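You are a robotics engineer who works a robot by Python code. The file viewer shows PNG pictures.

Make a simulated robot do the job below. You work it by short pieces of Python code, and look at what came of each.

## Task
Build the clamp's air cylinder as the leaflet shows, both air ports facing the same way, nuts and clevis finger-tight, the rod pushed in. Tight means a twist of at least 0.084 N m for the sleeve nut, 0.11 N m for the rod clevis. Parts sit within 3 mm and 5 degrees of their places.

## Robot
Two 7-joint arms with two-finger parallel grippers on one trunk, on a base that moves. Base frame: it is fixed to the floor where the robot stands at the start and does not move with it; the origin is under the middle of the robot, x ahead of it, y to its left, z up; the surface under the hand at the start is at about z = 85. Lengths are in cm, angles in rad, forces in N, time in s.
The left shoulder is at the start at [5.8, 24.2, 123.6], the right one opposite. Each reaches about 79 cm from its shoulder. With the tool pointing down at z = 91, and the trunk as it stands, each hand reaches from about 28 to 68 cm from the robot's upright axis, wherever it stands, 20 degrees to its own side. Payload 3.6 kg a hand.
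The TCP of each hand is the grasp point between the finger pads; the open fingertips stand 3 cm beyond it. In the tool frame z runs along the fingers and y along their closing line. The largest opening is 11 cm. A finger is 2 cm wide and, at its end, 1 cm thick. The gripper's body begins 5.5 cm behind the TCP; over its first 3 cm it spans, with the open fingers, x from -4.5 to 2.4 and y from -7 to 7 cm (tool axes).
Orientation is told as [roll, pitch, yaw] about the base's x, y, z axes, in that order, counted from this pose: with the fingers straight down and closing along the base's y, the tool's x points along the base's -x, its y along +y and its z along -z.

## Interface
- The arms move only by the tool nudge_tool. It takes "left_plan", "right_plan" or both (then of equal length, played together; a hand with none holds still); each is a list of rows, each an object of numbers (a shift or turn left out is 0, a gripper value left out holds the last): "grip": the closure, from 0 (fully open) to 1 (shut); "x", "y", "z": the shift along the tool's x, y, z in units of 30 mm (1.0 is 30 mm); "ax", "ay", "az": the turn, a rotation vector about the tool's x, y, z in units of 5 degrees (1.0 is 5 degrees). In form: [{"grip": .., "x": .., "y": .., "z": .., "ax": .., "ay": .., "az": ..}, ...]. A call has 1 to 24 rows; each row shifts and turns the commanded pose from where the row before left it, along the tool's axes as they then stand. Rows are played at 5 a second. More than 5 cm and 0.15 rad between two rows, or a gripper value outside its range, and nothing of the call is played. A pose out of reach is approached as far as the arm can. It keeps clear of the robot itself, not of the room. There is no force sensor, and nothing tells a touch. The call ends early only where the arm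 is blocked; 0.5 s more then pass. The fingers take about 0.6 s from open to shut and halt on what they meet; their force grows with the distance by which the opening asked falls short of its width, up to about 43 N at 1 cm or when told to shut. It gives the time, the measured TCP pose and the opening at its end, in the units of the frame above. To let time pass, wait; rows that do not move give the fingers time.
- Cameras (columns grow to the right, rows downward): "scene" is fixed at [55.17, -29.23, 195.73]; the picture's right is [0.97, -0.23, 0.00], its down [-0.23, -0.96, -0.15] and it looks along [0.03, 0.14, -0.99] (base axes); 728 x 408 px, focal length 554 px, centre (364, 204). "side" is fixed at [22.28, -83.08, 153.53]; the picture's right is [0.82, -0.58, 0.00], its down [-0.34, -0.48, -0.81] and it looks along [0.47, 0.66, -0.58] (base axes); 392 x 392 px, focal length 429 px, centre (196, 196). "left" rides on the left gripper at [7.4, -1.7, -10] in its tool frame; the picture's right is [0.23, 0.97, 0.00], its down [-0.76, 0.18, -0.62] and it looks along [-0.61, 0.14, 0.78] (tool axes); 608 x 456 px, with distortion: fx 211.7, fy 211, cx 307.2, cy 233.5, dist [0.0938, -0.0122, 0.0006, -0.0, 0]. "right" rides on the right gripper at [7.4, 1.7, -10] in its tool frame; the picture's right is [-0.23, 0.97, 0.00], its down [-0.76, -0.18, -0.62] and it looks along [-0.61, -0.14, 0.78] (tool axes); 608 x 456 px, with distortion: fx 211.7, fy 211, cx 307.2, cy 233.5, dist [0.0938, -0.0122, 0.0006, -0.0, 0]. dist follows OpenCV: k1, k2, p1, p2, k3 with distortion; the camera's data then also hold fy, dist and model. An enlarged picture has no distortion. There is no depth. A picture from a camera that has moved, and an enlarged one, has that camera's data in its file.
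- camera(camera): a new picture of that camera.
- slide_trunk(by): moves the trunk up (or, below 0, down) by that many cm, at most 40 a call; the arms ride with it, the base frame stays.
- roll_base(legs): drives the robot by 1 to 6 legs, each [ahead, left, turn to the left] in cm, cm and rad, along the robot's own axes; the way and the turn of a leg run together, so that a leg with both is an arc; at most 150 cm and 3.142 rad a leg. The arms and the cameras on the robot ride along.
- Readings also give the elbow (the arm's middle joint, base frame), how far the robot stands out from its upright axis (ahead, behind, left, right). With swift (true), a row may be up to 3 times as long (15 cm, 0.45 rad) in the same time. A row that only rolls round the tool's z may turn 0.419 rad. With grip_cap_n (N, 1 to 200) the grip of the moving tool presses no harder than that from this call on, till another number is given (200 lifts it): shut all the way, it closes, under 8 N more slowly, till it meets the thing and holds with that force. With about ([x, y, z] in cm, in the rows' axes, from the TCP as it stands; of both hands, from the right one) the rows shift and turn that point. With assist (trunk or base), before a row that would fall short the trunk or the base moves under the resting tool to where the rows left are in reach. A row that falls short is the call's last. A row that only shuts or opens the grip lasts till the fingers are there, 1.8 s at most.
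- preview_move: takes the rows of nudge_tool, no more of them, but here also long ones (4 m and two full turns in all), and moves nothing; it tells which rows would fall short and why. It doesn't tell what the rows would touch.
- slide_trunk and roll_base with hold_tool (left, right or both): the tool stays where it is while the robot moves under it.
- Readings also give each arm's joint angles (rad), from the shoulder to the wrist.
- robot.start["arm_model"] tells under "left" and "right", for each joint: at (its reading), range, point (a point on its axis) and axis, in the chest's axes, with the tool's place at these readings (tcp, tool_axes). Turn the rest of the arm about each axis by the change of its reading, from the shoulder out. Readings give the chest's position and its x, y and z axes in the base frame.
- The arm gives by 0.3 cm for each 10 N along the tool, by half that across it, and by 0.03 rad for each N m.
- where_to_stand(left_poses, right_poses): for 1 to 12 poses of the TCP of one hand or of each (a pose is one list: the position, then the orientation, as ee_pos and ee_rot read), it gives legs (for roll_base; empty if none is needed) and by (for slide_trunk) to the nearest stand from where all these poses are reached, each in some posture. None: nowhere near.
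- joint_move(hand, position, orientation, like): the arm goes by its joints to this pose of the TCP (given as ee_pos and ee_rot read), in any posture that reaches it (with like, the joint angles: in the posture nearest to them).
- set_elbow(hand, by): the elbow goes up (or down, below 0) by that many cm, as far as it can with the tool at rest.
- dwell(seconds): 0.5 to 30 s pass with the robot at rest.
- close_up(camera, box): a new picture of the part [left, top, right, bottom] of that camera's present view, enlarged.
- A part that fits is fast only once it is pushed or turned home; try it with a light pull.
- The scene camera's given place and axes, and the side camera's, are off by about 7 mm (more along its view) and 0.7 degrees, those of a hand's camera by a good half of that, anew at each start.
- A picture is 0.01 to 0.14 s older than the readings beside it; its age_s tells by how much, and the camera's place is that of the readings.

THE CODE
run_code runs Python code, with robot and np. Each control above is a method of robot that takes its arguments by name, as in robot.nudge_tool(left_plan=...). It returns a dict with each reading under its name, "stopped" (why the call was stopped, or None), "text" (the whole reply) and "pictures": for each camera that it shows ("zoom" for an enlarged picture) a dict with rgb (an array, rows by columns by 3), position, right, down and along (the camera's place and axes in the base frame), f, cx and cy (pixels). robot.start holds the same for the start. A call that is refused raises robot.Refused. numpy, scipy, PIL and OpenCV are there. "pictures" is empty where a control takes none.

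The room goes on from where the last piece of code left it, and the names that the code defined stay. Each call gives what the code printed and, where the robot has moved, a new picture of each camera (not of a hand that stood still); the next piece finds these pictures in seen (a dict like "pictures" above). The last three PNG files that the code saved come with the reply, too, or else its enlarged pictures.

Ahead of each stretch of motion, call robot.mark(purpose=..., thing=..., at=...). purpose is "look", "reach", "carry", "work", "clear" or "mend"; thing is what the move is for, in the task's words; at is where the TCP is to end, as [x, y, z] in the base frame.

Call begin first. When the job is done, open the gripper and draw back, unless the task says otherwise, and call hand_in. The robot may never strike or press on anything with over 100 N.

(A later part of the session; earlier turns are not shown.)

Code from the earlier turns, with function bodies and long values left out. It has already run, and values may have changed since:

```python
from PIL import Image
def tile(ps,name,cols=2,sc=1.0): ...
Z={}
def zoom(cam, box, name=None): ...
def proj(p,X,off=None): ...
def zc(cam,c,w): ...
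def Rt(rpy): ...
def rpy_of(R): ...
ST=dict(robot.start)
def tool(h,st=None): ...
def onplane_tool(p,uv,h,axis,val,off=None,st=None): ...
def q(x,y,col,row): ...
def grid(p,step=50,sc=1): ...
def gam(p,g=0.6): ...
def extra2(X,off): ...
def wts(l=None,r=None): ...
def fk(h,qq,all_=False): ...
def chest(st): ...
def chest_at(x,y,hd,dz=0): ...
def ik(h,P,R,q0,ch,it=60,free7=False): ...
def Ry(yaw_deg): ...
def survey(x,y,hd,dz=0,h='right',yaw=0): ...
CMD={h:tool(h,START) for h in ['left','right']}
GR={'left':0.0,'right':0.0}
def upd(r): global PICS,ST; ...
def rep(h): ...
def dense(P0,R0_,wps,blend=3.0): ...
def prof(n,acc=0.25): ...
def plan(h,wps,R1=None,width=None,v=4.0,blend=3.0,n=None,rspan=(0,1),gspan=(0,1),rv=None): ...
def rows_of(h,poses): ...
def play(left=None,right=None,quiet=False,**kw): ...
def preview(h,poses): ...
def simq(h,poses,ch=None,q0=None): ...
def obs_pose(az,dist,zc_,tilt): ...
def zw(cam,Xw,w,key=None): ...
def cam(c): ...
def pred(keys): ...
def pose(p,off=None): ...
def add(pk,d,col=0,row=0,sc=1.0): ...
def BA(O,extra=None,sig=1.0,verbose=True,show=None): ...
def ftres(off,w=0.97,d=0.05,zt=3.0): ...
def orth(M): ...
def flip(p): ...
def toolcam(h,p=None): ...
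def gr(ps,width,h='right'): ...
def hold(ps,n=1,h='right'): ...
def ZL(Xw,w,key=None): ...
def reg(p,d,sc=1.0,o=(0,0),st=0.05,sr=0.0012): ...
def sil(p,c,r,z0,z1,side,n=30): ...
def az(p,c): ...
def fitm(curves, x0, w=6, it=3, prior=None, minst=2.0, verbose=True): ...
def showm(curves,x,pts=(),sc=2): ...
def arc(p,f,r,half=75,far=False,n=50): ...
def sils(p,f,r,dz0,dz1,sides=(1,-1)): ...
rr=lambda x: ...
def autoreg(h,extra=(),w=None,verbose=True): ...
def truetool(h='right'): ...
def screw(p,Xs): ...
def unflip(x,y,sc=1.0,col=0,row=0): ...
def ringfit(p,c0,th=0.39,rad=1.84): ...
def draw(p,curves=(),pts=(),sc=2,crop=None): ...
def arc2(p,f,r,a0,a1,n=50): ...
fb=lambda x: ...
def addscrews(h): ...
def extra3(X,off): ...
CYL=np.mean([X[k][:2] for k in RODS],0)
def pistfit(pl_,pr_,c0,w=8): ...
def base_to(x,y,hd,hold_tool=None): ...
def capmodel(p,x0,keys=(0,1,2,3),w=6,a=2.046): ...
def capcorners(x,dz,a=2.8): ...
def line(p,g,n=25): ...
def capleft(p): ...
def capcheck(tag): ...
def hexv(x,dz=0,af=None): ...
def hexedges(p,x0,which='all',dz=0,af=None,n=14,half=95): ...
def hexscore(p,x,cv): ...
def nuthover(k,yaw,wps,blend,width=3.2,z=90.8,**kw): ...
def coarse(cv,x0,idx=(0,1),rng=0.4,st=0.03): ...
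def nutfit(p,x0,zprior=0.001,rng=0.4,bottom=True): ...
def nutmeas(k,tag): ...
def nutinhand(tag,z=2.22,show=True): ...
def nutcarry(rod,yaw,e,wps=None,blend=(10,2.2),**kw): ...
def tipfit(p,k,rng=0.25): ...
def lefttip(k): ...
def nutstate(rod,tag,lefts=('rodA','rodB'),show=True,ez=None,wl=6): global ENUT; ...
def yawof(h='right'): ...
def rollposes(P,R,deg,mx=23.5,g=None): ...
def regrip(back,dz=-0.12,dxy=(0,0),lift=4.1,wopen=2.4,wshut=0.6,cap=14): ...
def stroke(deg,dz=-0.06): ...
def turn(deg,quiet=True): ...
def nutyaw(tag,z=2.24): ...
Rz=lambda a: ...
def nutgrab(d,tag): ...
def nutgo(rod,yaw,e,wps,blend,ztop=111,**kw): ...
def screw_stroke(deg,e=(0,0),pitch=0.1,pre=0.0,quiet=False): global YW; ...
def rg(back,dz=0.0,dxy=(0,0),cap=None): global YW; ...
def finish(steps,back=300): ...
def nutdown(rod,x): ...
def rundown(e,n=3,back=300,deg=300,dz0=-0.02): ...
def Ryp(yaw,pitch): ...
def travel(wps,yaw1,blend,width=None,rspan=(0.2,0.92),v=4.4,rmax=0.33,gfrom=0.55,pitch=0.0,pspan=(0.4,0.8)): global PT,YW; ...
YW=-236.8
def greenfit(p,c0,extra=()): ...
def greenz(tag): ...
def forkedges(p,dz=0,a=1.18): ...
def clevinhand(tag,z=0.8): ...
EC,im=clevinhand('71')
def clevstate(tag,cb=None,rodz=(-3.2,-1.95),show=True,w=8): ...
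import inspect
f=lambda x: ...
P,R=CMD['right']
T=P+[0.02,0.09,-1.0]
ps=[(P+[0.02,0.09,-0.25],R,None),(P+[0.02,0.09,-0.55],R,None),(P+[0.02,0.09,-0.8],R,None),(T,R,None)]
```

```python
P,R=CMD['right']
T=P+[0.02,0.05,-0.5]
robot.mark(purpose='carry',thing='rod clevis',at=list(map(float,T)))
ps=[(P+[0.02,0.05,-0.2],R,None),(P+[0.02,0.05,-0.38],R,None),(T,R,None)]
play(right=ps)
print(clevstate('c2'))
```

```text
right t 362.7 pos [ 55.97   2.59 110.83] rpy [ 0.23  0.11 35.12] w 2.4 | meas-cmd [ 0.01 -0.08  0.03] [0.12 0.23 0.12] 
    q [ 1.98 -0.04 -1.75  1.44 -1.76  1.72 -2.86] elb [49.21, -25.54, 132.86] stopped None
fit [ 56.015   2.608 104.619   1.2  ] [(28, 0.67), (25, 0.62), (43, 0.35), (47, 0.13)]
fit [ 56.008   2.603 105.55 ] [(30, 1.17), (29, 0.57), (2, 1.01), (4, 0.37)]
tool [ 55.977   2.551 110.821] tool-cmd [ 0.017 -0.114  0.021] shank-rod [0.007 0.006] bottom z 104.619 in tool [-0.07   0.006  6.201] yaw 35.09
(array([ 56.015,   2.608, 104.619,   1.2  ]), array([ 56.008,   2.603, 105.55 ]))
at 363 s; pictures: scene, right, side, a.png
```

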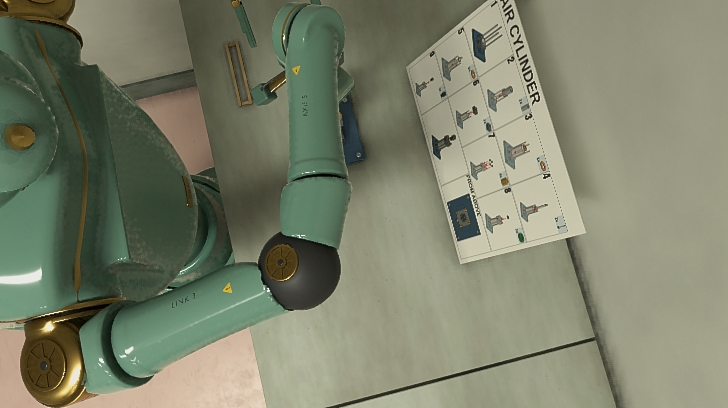

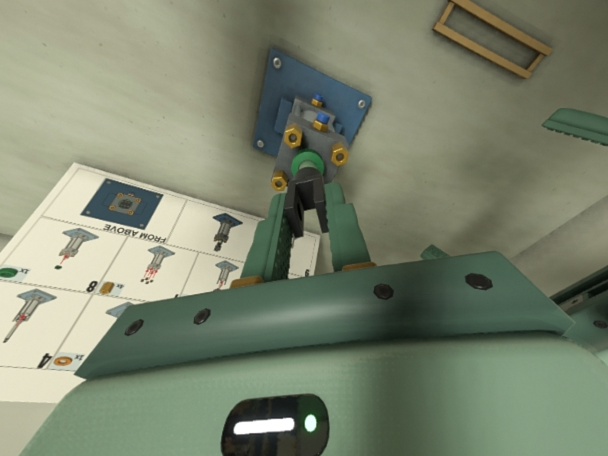

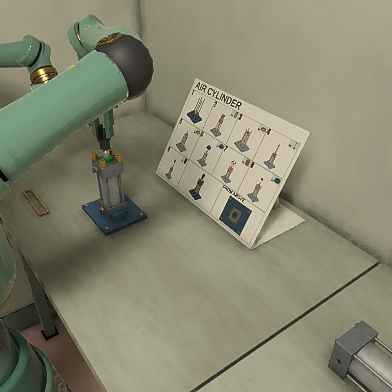

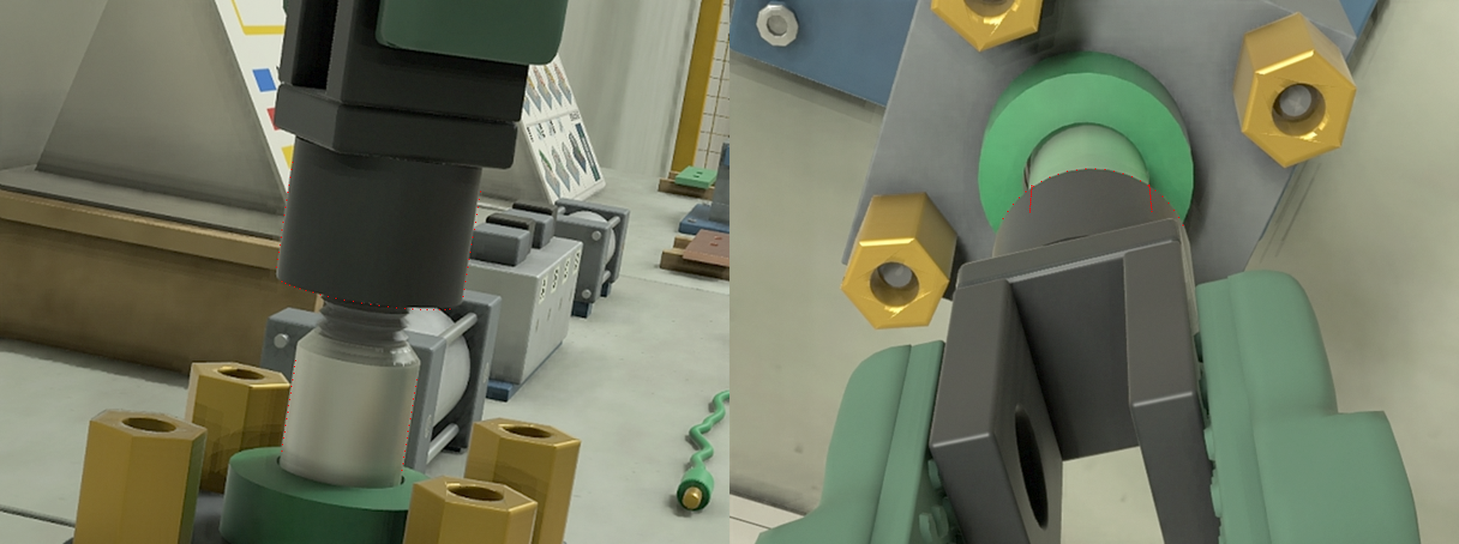

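```python
P,R=CMD['right']
T=P+[0,0,-0.4]
robot.mark(purpose='carry',thing='rod clevis',at=list(map(float,T)))
ps=[(P+[0,0,-0.22],R,None),(T,R,None)]
play(right=ps)
def clevstate(tag,show=True,w=8):
    cam('left');cam('right');autoreg('left',verbose=False);autoreg('right',verbose=False)
    P,R=truetool(); cb=P+R@([EC[0],0,EC[2]+5.4])
    pl_=zw('left',[*CYL,104.6],70,'l'+tag);pr_=zw('right',cb,110,'r'+tag)
    cv=sils(pl_,f,rr,0.1,1.5)+[arc(pl_,f,rr,half=65),arc(pr_,f,rr,half=65)]
    x=fitm(cv,[*cb,1.19],w=w,prior=[1,1,1,0.02])
    print('tool',P,'tool-cmd',P-CMD['right'][0],'shank-rod',x[:2]-[55.995,2.605],'bottom z %.3f'%x[2],'in tool',(x[:3]-P)@R,'yaw %.2f'%np.degrees(rpy_of(R)[2]))
    if show: tile(showm(cv,x),'a.png',2,0.6)
    return x
print(clevstate('c3'))
```

```text
right t 363.3 pos [ 55.95   2.7  110.67] rpy [ 0.11  0.11 35.12] w 2.4 | meas-cmd [-0.01  0.03  0.27] [0.03 0.16 0.12] 
    q [ 1.98 -0.04 -1.75  1.44 -1.76  1.72 -2.85] elb [49.21, -25.54, 132.86] stopped None
fit [ 56.019   2.623 104.499   1.189] [(30, 0.16), (30, 0.64), (49, 0.15), (49, 0.16)]
tool [ 55.982   2.586 110.683] tool-cmd [ 0.022 -0.079  0.283] shank-rod [0.024 0.018] bottom z 104.499 in tool [-0.065  0.01   6.184] yaw 35.08
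[ 56.019   2.623 104.499   1.189]
at 363 s; pictures: scene, side, a.png
```

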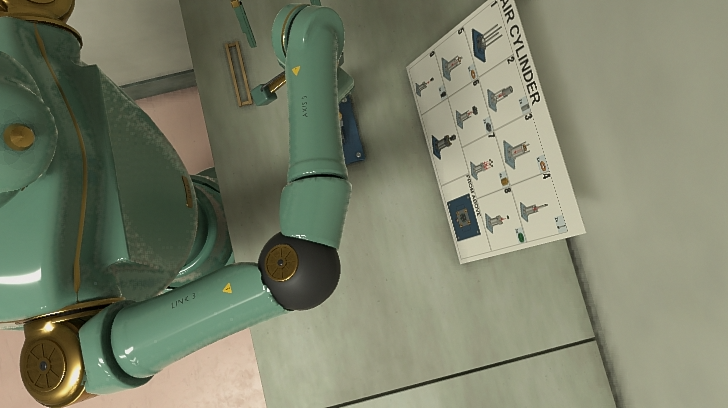

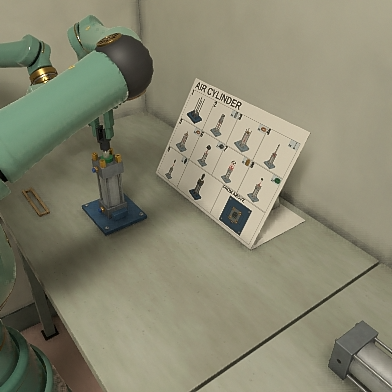

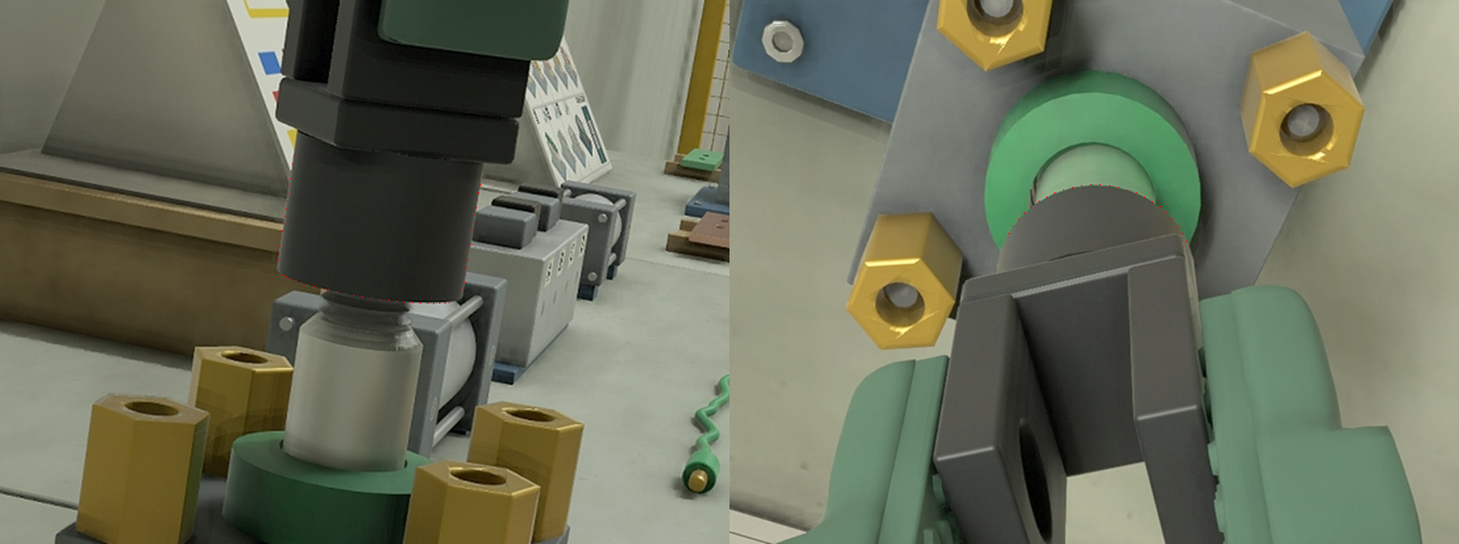

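```python
robot.mark(purpose='work',thing='rod clevis',at=list(map(float,CMD['right'][0])))
EE=(-0.065,0.01)
screw_stroke(330,e=EE,pitch=0.08)
print(clevstate('c4'))
```

```text
stroke to -295 meas 64.9 w 2.40 J7 2.62 dz 0.27 None
fit [ 56.04    2.607 104.378   1.145] [(0, None), (30, 0.8), (49, 0.41), (48, 0.47)]
tool [ 56.068   2.568 110.573] tool-cmd [ 0.078 -0.08   0.246] shank-rod [0.045 0.002] bottom z 104.378 in tool [-0.052  0.029  6.194] yaw 64.91
[ 56.04    2.607 104.378   1.145]
at 367 s; pictures: scene, right, side, a.png
```

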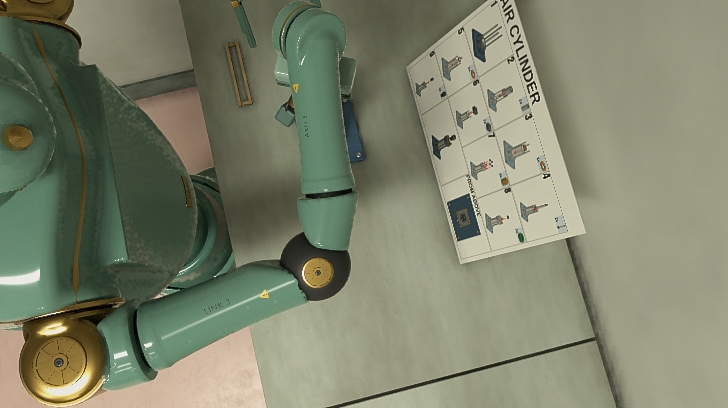

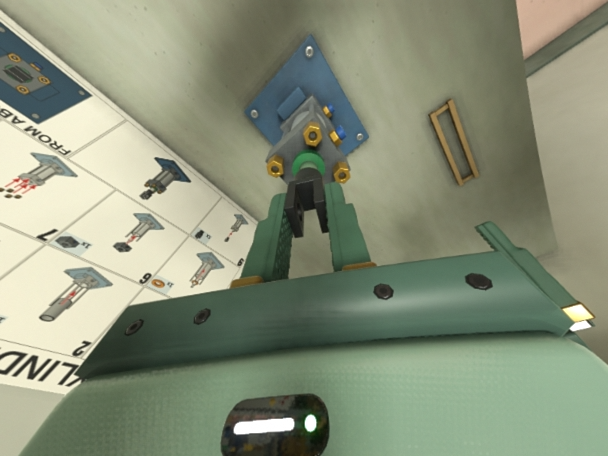

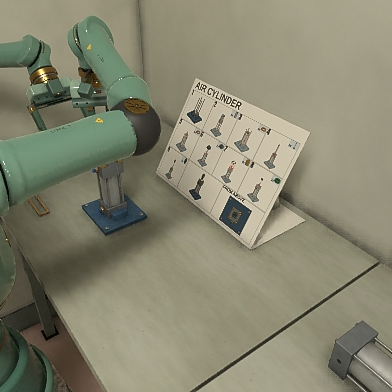

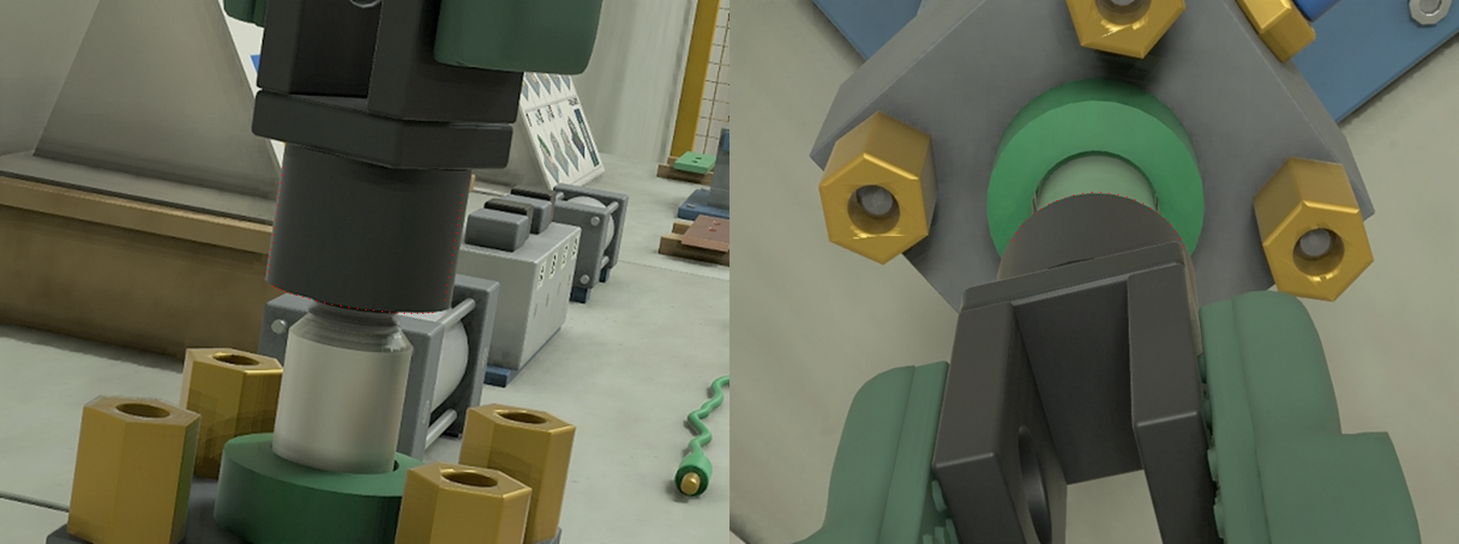

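```python
def crg(back=270,dz=0.0,cap=8,wopen=4.4):
    global YW
    P,R=CMD['right']; ev=np.array([EE[0],EE[1],0]); C=P+R@ev
    ps=[(P,R,1-wopen/11)]
    rp=rollposes(P,R,-back)
    for i,(_,Rn,_) in enumerate(rp):
        ps.append((C-Rn@ev+[0,0,dz*(i+1)/len(rp)],Rn,None))
    ps=hold(ps); ps=gr(ps,1.4)
    play(right=ps,swift=True,grip_cap_n=cap,quiet=True); YW+=back
    print('regrip at %.0f w %.2f'%(YW,ST['right_gripper_width']),ST['stopped'])
    return ST['right_gripper_width']
robot.mark(purpose='work',thing='rod clevis',at=list(map(float,CMD['right'][0])))
w=crg(dz=0.15)
x=clevstate('c5')
```

```text
regrip at -25 w 2.40 None
fit [ 55.946   2.619 104.441   1.187] [(30, 0.7), (30, 0.98), (45, 0.39), (50, 0.19)]
tool [ 55.97    2.611 110.56 ] tool-cmd [ 0.025 -0.118  0.084] shank-rod [-0.049  0.014] bottom z 104.441 in tool [0.025 0.019 6.12 ] yaw -24.96
at 372 s; pictures: scene, right, side, a.png
```

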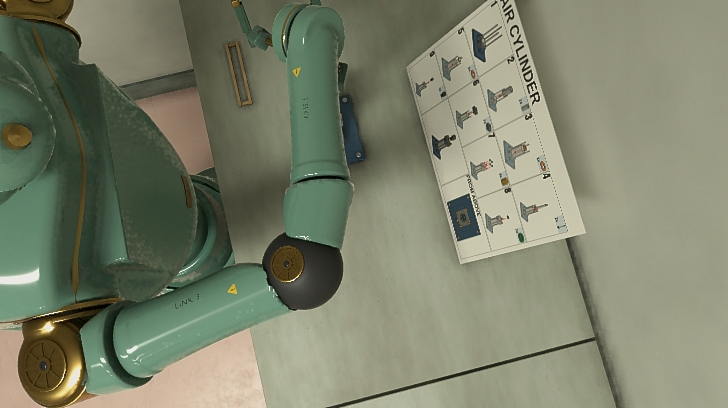

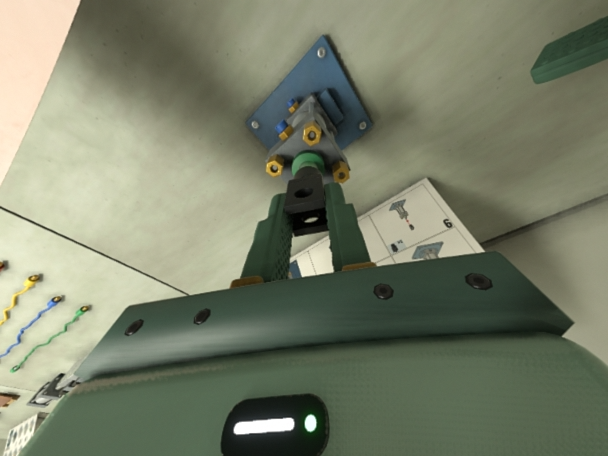

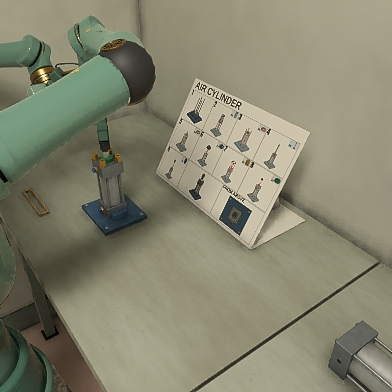

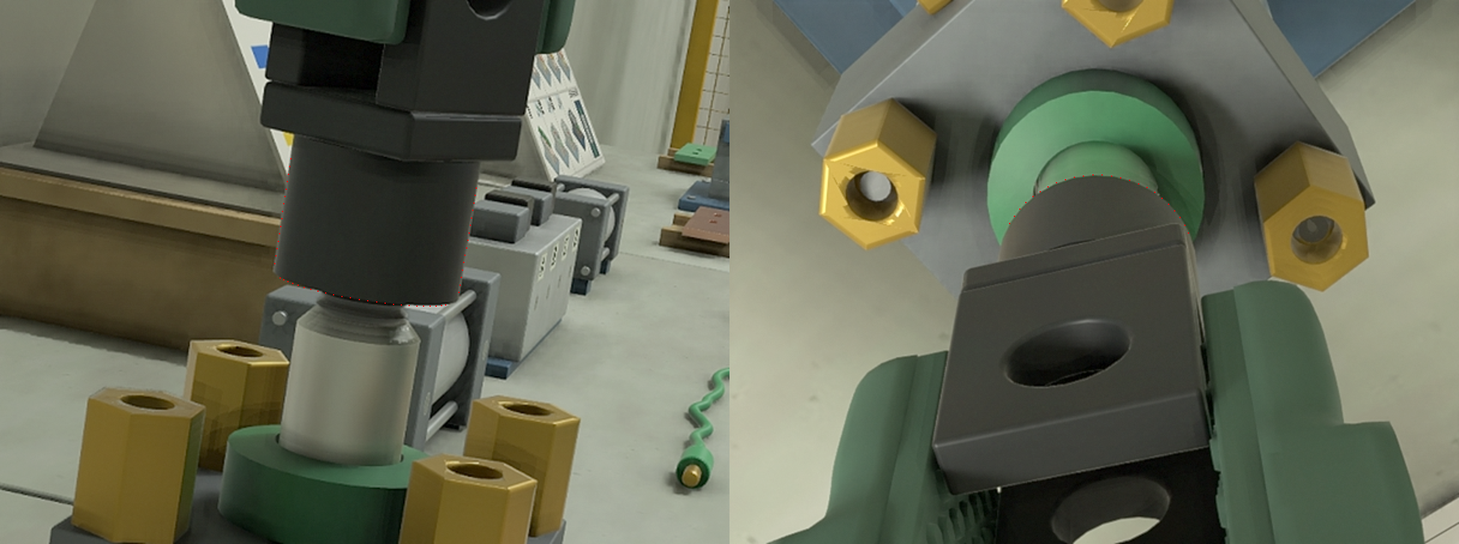

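```python
EE=(-0.01,0.0)
screw_stroke(270,e=EE,pitch=0.125,pre=0.08)
x=clevstate('c6')
```

```text
stroke to -295 meas 64.7 w 2.40 J7 2.65 dz 0.05 None
fit [ 55.958   2.637 104.238   1.189] [(29, 0.6), (30, 0.87), (43, 0.69), (37, 1.7)]
tool [ 55.972   2.575 110.453] tool-cmd [ 0.022 -0.141  0.15 ] shank-rod [-0.037  0.032] bottom z 104.238 in tool [-0.048  0.045  6.215] yaw 64.63
at 375 s; pictures: scene, right, side, a.png
```

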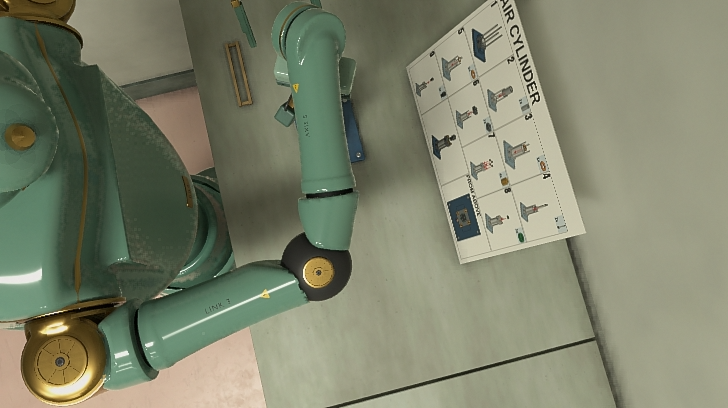

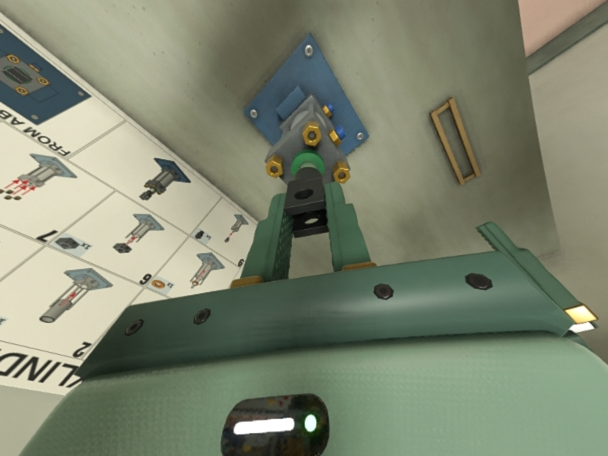

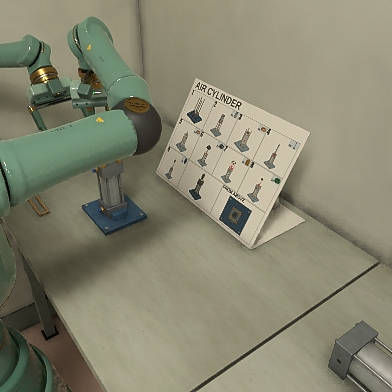

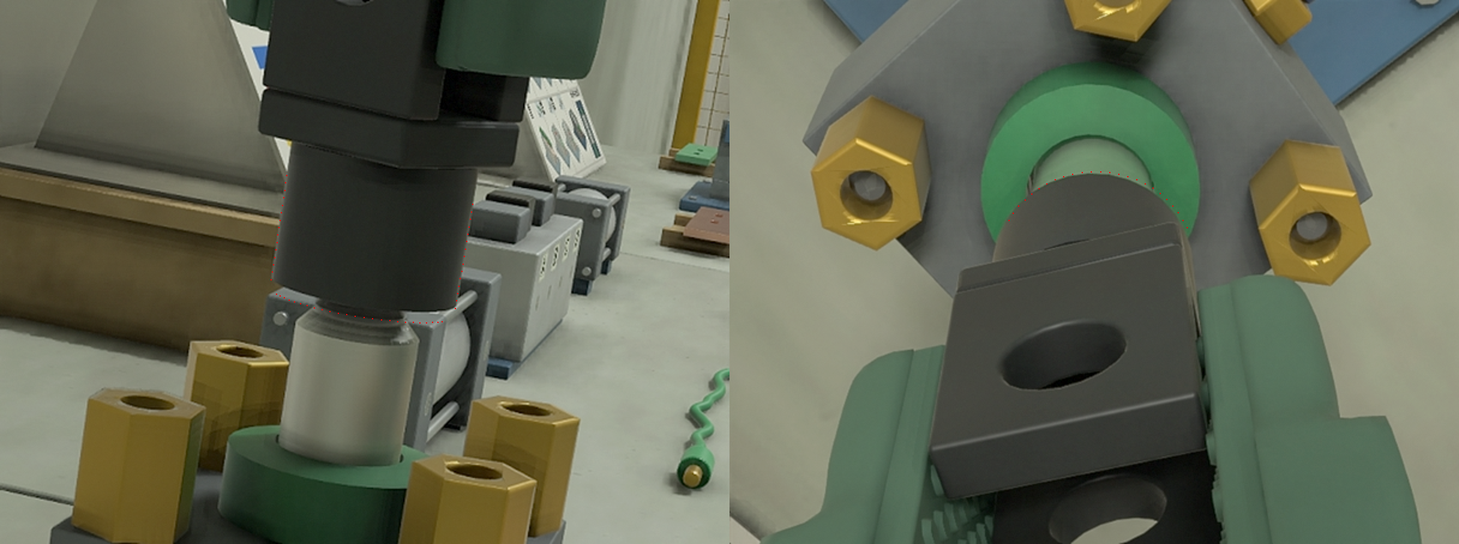

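```python
def clevstate(tag,z0,show=True,w=6):
    cam('left');cam('right');autoreg('left',verbose=False);autoreg('right',verbose=False)
    P,R=truetool(); cb=np.array([55.97,2.62,z0])
    pl_=zw('left',[*CYL,104.6],60,'l'+tag);pr_=zw('right',cb,110,'r'+tag)
    cv=sils(pl_,f,rr,0.1,1.5)+[arc(pl_,f,rr,half=65),arc(pr_,f,rr,half=65)]
    x=fitm(cv,[*cb,1.19],w=w,prior=[1,1,1,0.002])
    print('tool',P,'tool-cmd',P-CMD['right'][0],'shank-rod',x[:2]-[55.995,2.605],'bottom z %.3f'%x[2],'in tool',(x[:3]-P)@R,'yaw %.2f'%np.degrees(rpy_of(R)[2]))
    if show: tile(showm(cv,x),'a.png',2,0.6)
    return x
x=clevstate('c6',104.35,show=False)
w=crg(dz=0.05)
if abs(w-2.4)<0.06:
    screw_stroke(270,e=EE,pitch=0.125,pre=0.05)
x=clevstate('c7',104.25)
```

```text
fit [ 55.97   2.59 104.36   1.19] [(25, 1.11), (25, 0.33), (45, 0.22), (50, 0.21)]
tool [ 55.972   2.574 110.453] tool-cmd [ 0.022 -0.142  0.15 ] shank-rod [-0.025 -0.015] bottom z 104.360 in tool [-0.011  0.014  6.093] yaw 64.63
regrip at -25 w 2.40 None
stroke to -295 meas 65.1 w 2.41 J7 2.66 dz 0.05 None
fit [ 55.936   2.587 104.287   1.195] [(30, 0.66), (24, 0.38), (45, 0.24), (21, 0.73)]
tool [ 55.967   2.538 110.255] tool-cmd [ 0.017 -0.178  0.046] shank-rod [-0.059 -0.018] bottom z 104.287 in tool [-0.025  0.068  5.968] yaw 65.11
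at 383 s; pictures: scene, side, a.png
```

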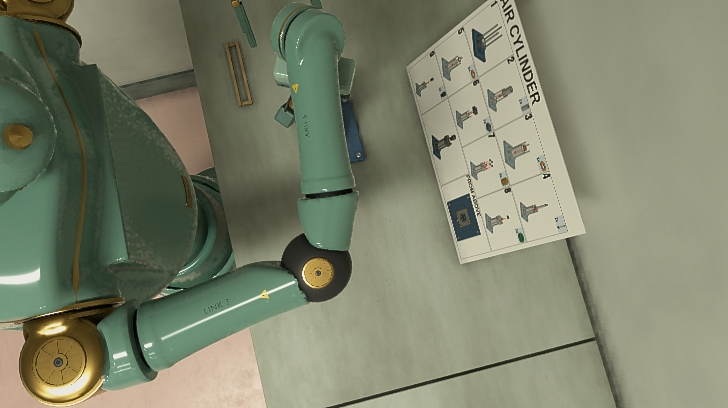

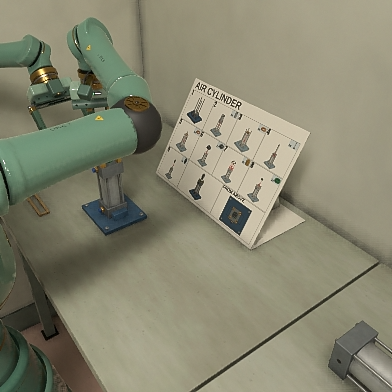

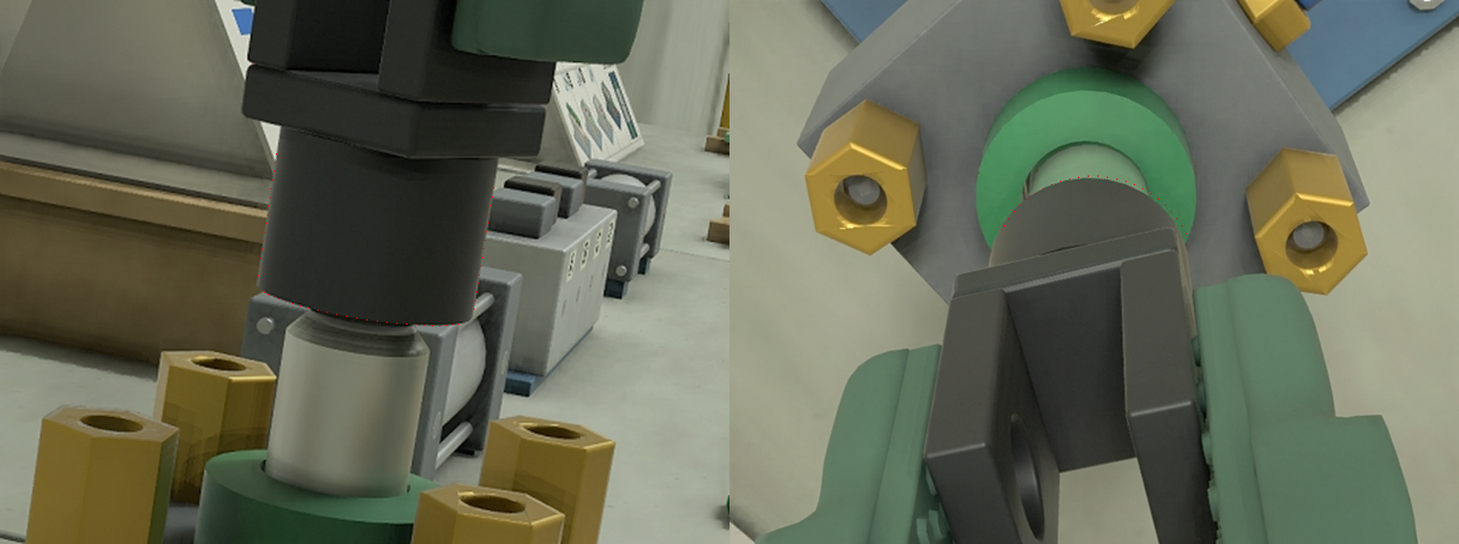

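```python
w=crg(dz=0.06)
if abs(w-2.4)<0.06:
    screw_stroke(270,e=EE,pitch=0.125,pre=0.04)
x=clevstate('c8',104.18)
```

```text
regrip at -25 w 2.39 None
stroke to -295 meas 64.9 w 2.40 J7 2.68 dz -0.13 None
fit [ 55.957   2.642 104.248   1.191] [(24, 0.68), (27, 0.48), (44, 0.23), (39, 0.98)]
tool [ 55.956   2.576 110.034] tool-cmd [ 0.006 -0.14  -0.102] shank-rod [-0.038  0.037] bottom z 104.248 in tool [-0.083  0.037  5.785] yaw 64.99
at 392 s; pictures: scene, side, a.png
```

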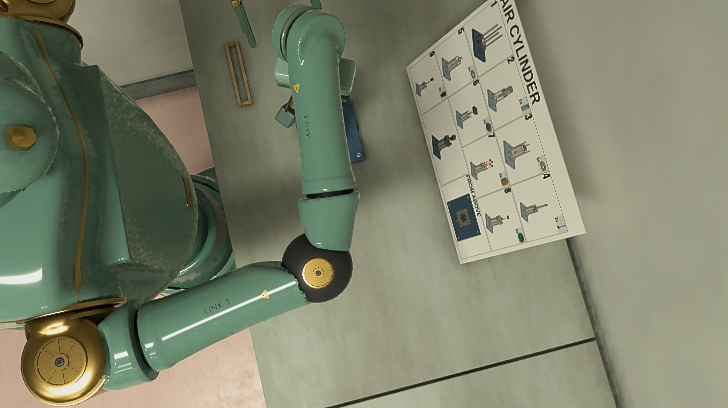

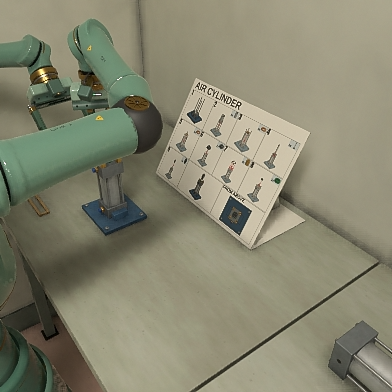

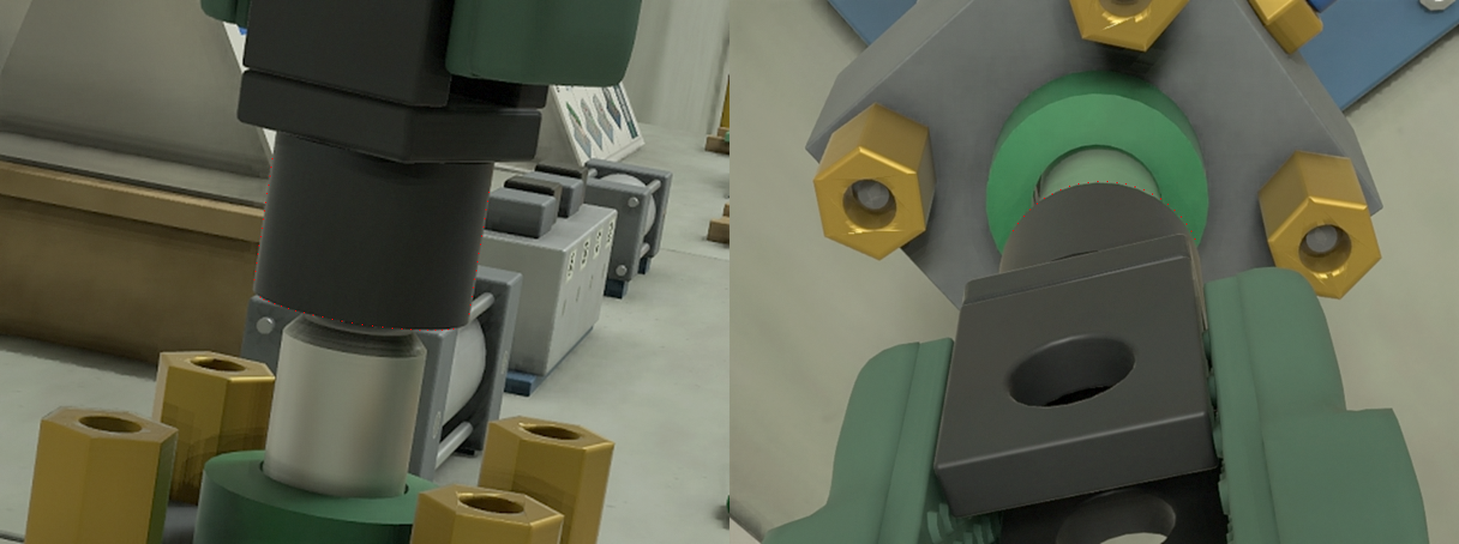

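```python
from scipy.ndimage import map_coordinates, gaussian_filter
def vprof(p,dxs=(-0.25,0,0.25),r=0.79,zs=np.arange(103.5,104.8,0.005)):
    c=np.array([55.98,2.61,104.2]); a=np.radians(az(p,c)); out=[]
    for d in dxs:
        th=a+d; pts=np.stack([c[0]+r*np.cos(th)+0*zs,c[1]+r*np.sin(th)+0*zs,zs],-1)
        uv=proj(p,pts); g=p['rgb'].astype(float).mean(2)
        out.append(map_coordinates(g,[uv[:,1],uv[:,0]],order=1))
    return zs,np.mean(out,0)
ims=[]
for t in ['c3','c4','c5','c6','c7','c8']:
    p=Z['l'+t]; u=proj(p,np.array([55.98,2.61,104.15])); s=np.linalg.norm(proj(p,np.array([55.98,2.61,105.15]))-u)
    im=Image.fromarray(p['rgb']).transform((600,400),Image.AFFINE,(s*3/600,0,u[0]-1.5*s,0,s*3/600,u[1]-s),Image.BICUBIC)
    im=Image.fromarray((255*(np.array(im)/255.)**0.6).astype(np.uint8)).rotate(180)
    ims.append(im)
tile(ims,'a.png',3,0.85)
cam('right'); cam('scene')
z=zoom('scene',[405,110,485,180]); Image.fromarray(z['rgb']).save('b.png')
```

```text
at 392 s; pictures: a.png, b.png
```

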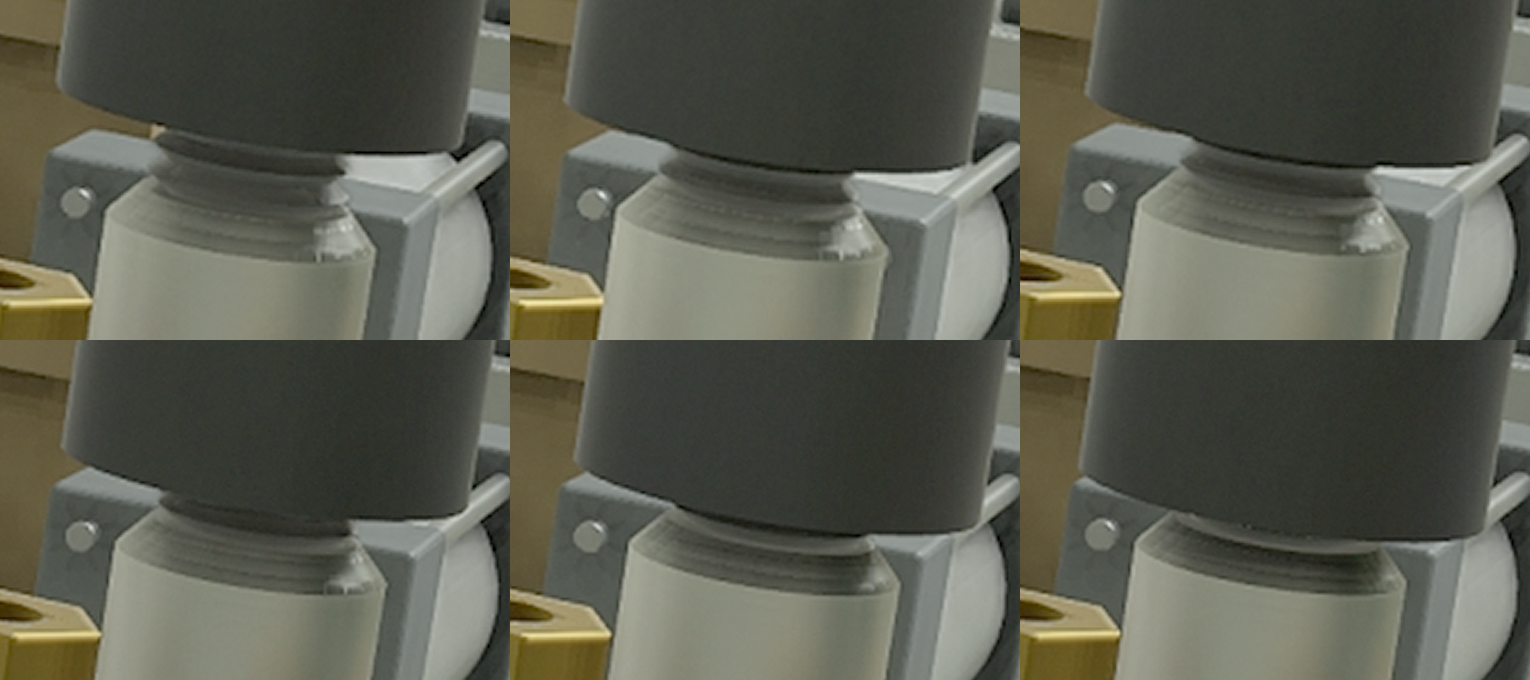

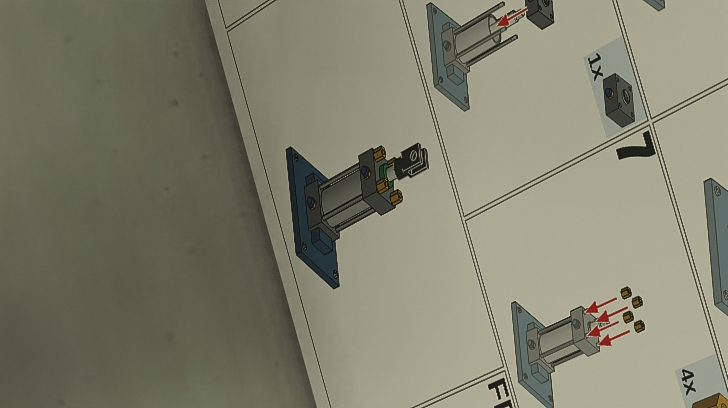

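```python
w=crg(dz=0.25,cap=4)
x=clevstate('c9',104.25,show=False)
if abs(w-2.4)<0.08:
    screw_stroke(30,e=EE,pitch=0.125,pre=0.04)
x=clevstate('c10',104.25)
```

```text
regrip at -25 w 2.38 None
fit [ 55.96    2.646 104.244   1.19 ] [(27, 0.79), (25, 0.19), (44, 0.23), (49, 0.45)]
tool [ 55.934   2.69  110.268] tool-cmd [-0.011 -0.04  -0.118] shank-rod [-0.035  0.041] bottom z 104.244 in tool [-0.065  0.004  6.023] yaw -24.95
stroke to -55 meas -55.2 w 2.41 J7 -1.28 dz -0.19 None
fit [ 55.953   2.59  104.227   1.2  ] [(29, 0.48), (26, 0.15), (43, 0.26), (49, 0.06)]
tool [ 55.916   2.64  110.236] tool-cmd [-0.032 -0.094 -0.099] shank-rod [-0.042 -0.015] bottom z 104.227 in tool [-0.08   0.007  6.009] yaw -55.23
at 398 s; pictures: scene, right, side, a.png
```

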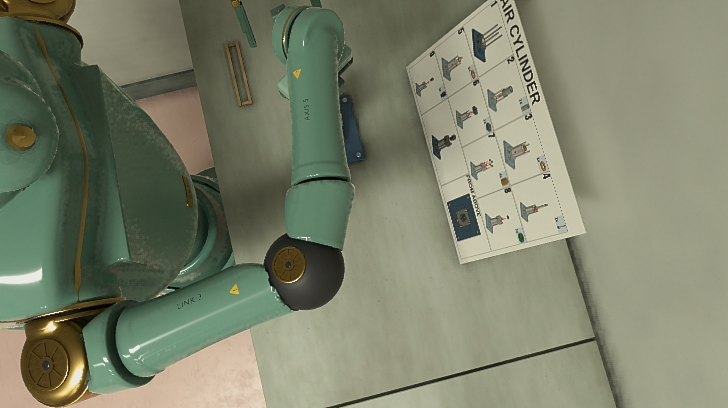

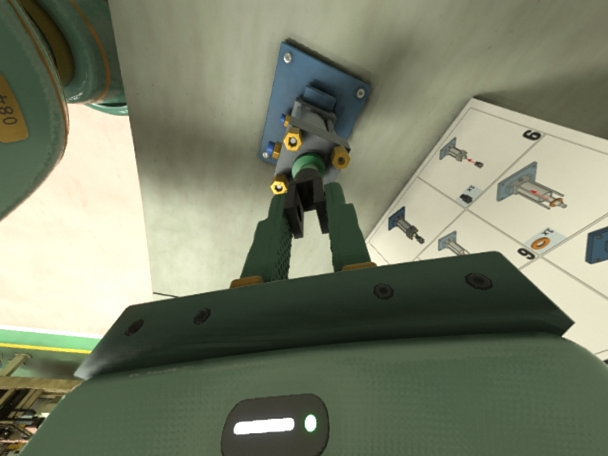

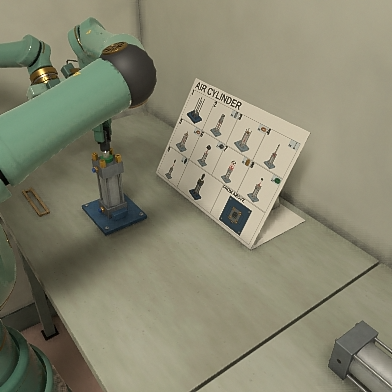

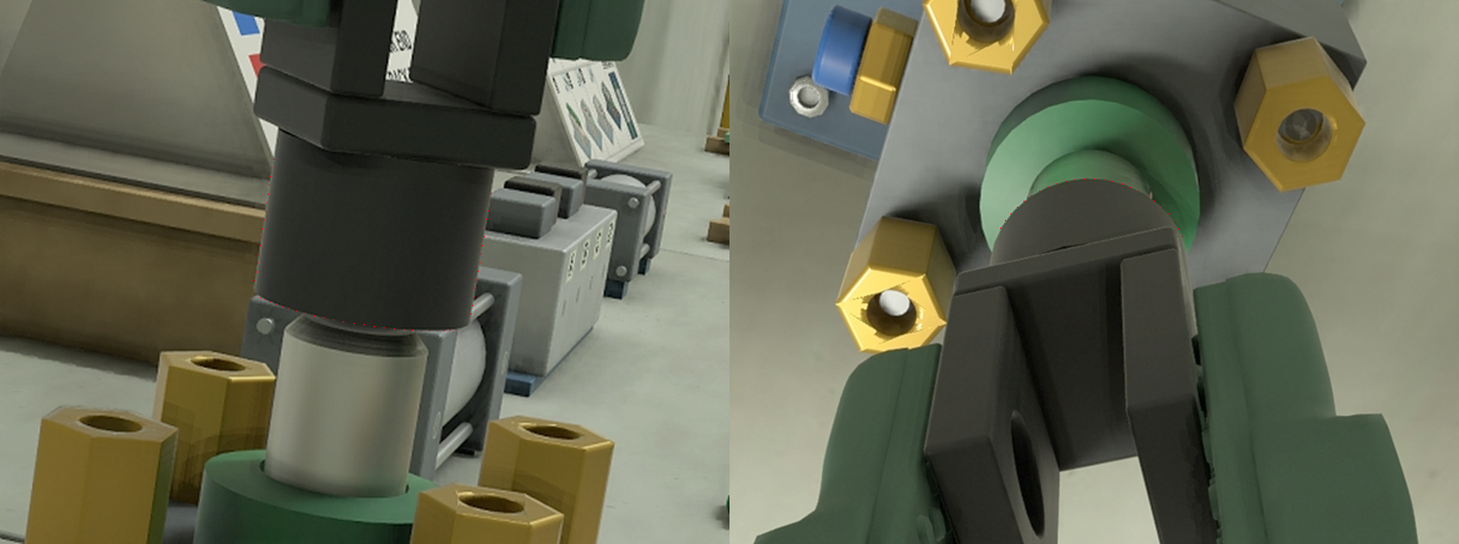

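```python
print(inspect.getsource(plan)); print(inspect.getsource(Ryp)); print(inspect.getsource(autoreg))
print(CMD['left'][0],np.degrees(rpy_of(CMD['left'][1])),tool('left')[0],GR)
print({k:v for k,v in ST.items() if k!='pictures' and k!='text'})
Pl,Rl=truetool('left'); print(Pl,np.degrees(rpy_of(Rl)))
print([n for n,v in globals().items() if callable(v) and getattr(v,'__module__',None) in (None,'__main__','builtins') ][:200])
```

```text
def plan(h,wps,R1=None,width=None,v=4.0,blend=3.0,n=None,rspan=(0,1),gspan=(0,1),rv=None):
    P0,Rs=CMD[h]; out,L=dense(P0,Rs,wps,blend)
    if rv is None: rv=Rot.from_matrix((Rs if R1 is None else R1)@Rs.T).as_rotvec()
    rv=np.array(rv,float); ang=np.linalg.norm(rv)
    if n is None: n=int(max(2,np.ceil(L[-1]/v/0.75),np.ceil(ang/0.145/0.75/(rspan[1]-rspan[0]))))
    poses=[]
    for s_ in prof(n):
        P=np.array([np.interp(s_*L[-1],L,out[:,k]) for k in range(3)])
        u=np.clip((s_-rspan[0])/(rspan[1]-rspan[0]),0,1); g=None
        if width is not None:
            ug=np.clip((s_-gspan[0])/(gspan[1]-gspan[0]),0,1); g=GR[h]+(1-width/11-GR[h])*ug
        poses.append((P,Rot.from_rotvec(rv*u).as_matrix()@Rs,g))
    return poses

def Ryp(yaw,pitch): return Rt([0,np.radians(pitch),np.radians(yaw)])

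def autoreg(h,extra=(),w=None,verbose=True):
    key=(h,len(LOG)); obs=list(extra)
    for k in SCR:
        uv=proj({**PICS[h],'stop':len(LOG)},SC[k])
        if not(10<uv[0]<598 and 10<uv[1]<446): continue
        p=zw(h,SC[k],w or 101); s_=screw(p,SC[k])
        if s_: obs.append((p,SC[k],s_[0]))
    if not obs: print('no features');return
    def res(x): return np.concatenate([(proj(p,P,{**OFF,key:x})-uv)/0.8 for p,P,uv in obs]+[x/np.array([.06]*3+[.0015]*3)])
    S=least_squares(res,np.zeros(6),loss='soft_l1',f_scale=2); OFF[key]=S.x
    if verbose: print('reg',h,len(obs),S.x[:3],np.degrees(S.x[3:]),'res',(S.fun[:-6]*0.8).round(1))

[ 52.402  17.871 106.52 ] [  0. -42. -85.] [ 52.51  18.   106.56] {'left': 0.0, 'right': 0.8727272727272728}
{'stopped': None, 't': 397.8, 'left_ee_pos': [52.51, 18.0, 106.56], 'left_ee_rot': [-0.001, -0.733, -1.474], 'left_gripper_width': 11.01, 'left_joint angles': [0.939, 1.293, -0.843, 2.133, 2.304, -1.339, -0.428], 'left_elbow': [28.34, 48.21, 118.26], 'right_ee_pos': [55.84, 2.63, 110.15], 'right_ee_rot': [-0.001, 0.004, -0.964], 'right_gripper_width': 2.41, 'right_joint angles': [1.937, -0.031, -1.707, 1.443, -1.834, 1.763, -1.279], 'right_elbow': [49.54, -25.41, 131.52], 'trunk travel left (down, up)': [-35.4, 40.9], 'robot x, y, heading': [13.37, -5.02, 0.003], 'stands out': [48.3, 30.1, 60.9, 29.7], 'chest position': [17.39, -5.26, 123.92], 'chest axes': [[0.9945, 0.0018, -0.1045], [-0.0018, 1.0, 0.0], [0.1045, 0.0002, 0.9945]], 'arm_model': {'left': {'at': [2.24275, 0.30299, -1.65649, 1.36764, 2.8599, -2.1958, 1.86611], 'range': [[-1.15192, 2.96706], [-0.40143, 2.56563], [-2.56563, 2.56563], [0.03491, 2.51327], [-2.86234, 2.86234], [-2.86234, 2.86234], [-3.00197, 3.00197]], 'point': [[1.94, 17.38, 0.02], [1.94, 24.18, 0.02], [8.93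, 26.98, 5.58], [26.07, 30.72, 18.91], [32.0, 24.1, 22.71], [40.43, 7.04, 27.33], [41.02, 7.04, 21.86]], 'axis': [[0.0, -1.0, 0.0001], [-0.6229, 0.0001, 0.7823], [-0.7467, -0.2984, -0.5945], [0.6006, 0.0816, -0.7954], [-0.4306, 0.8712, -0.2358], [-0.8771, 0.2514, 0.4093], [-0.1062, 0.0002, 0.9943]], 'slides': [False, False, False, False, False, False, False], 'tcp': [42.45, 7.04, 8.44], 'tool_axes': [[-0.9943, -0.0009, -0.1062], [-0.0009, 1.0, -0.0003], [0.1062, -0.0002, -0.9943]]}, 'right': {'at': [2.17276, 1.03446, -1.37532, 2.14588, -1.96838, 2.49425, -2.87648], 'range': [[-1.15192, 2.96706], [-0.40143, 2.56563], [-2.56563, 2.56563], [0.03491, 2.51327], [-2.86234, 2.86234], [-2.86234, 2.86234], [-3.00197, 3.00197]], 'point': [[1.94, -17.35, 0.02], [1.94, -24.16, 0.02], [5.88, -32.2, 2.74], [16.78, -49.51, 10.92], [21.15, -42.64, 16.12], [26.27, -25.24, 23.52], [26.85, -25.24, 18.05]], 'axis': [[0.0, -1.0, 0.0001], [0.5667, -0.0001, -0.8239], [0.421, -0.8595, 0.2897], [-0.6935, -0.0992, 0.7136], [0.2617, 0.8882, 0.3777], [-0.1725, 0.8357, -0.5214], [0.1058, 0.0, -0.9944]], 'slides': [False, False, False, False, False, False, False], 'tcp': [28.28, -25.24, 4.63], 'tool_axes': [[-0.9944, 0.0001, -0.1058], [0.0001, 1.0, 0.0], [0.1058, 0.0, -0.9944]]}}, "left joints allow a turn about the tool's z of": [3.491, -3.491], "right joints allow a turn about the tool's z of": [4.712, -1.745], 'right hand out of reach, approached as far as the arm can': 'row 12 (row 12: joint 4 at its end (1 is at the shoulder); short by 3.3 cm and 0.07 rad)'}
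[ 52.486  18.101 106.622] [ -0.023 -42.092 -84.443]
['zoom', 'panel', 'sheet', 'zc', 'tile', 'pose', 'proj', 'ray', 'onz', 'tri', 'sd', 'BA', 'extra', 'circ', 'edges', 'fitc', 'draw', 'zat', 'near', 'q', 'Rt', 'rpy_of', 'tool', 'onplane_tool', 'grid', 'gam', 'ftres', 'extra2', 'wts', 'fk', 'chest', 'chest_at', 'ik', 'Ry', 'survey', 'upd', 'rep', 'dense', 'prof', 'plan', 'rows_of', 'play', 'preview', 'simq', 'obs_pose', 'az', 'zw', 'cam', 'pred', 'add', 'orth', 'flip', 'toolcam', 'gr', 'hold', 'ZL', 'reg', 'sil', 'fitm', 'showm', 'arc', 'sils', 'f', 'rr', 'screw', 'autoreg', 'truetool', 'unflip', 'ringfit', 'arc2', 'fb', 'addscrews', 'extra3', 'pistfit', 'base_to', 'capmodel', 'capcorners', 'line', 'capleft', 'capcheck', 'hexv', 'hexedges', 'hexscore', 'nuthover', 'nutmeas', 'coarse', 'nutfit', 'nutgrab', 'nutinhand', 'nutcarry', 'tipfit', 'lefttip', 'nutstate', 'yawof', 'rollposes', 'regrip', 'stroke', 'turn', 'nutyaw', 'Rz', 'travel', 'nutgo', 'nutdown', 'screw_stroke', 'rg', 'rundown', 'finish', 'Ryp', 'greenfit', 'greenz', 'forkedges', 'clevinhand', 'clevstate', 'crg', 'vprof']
at 398 s; pictures: none, as the robot has not moved
```

```python
for c in ('scene','side'): cam(c)
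tile([PICS['scene'],PICS['side']],'a.png',2)
```

```text
at 398 s; pictures: a.png
```

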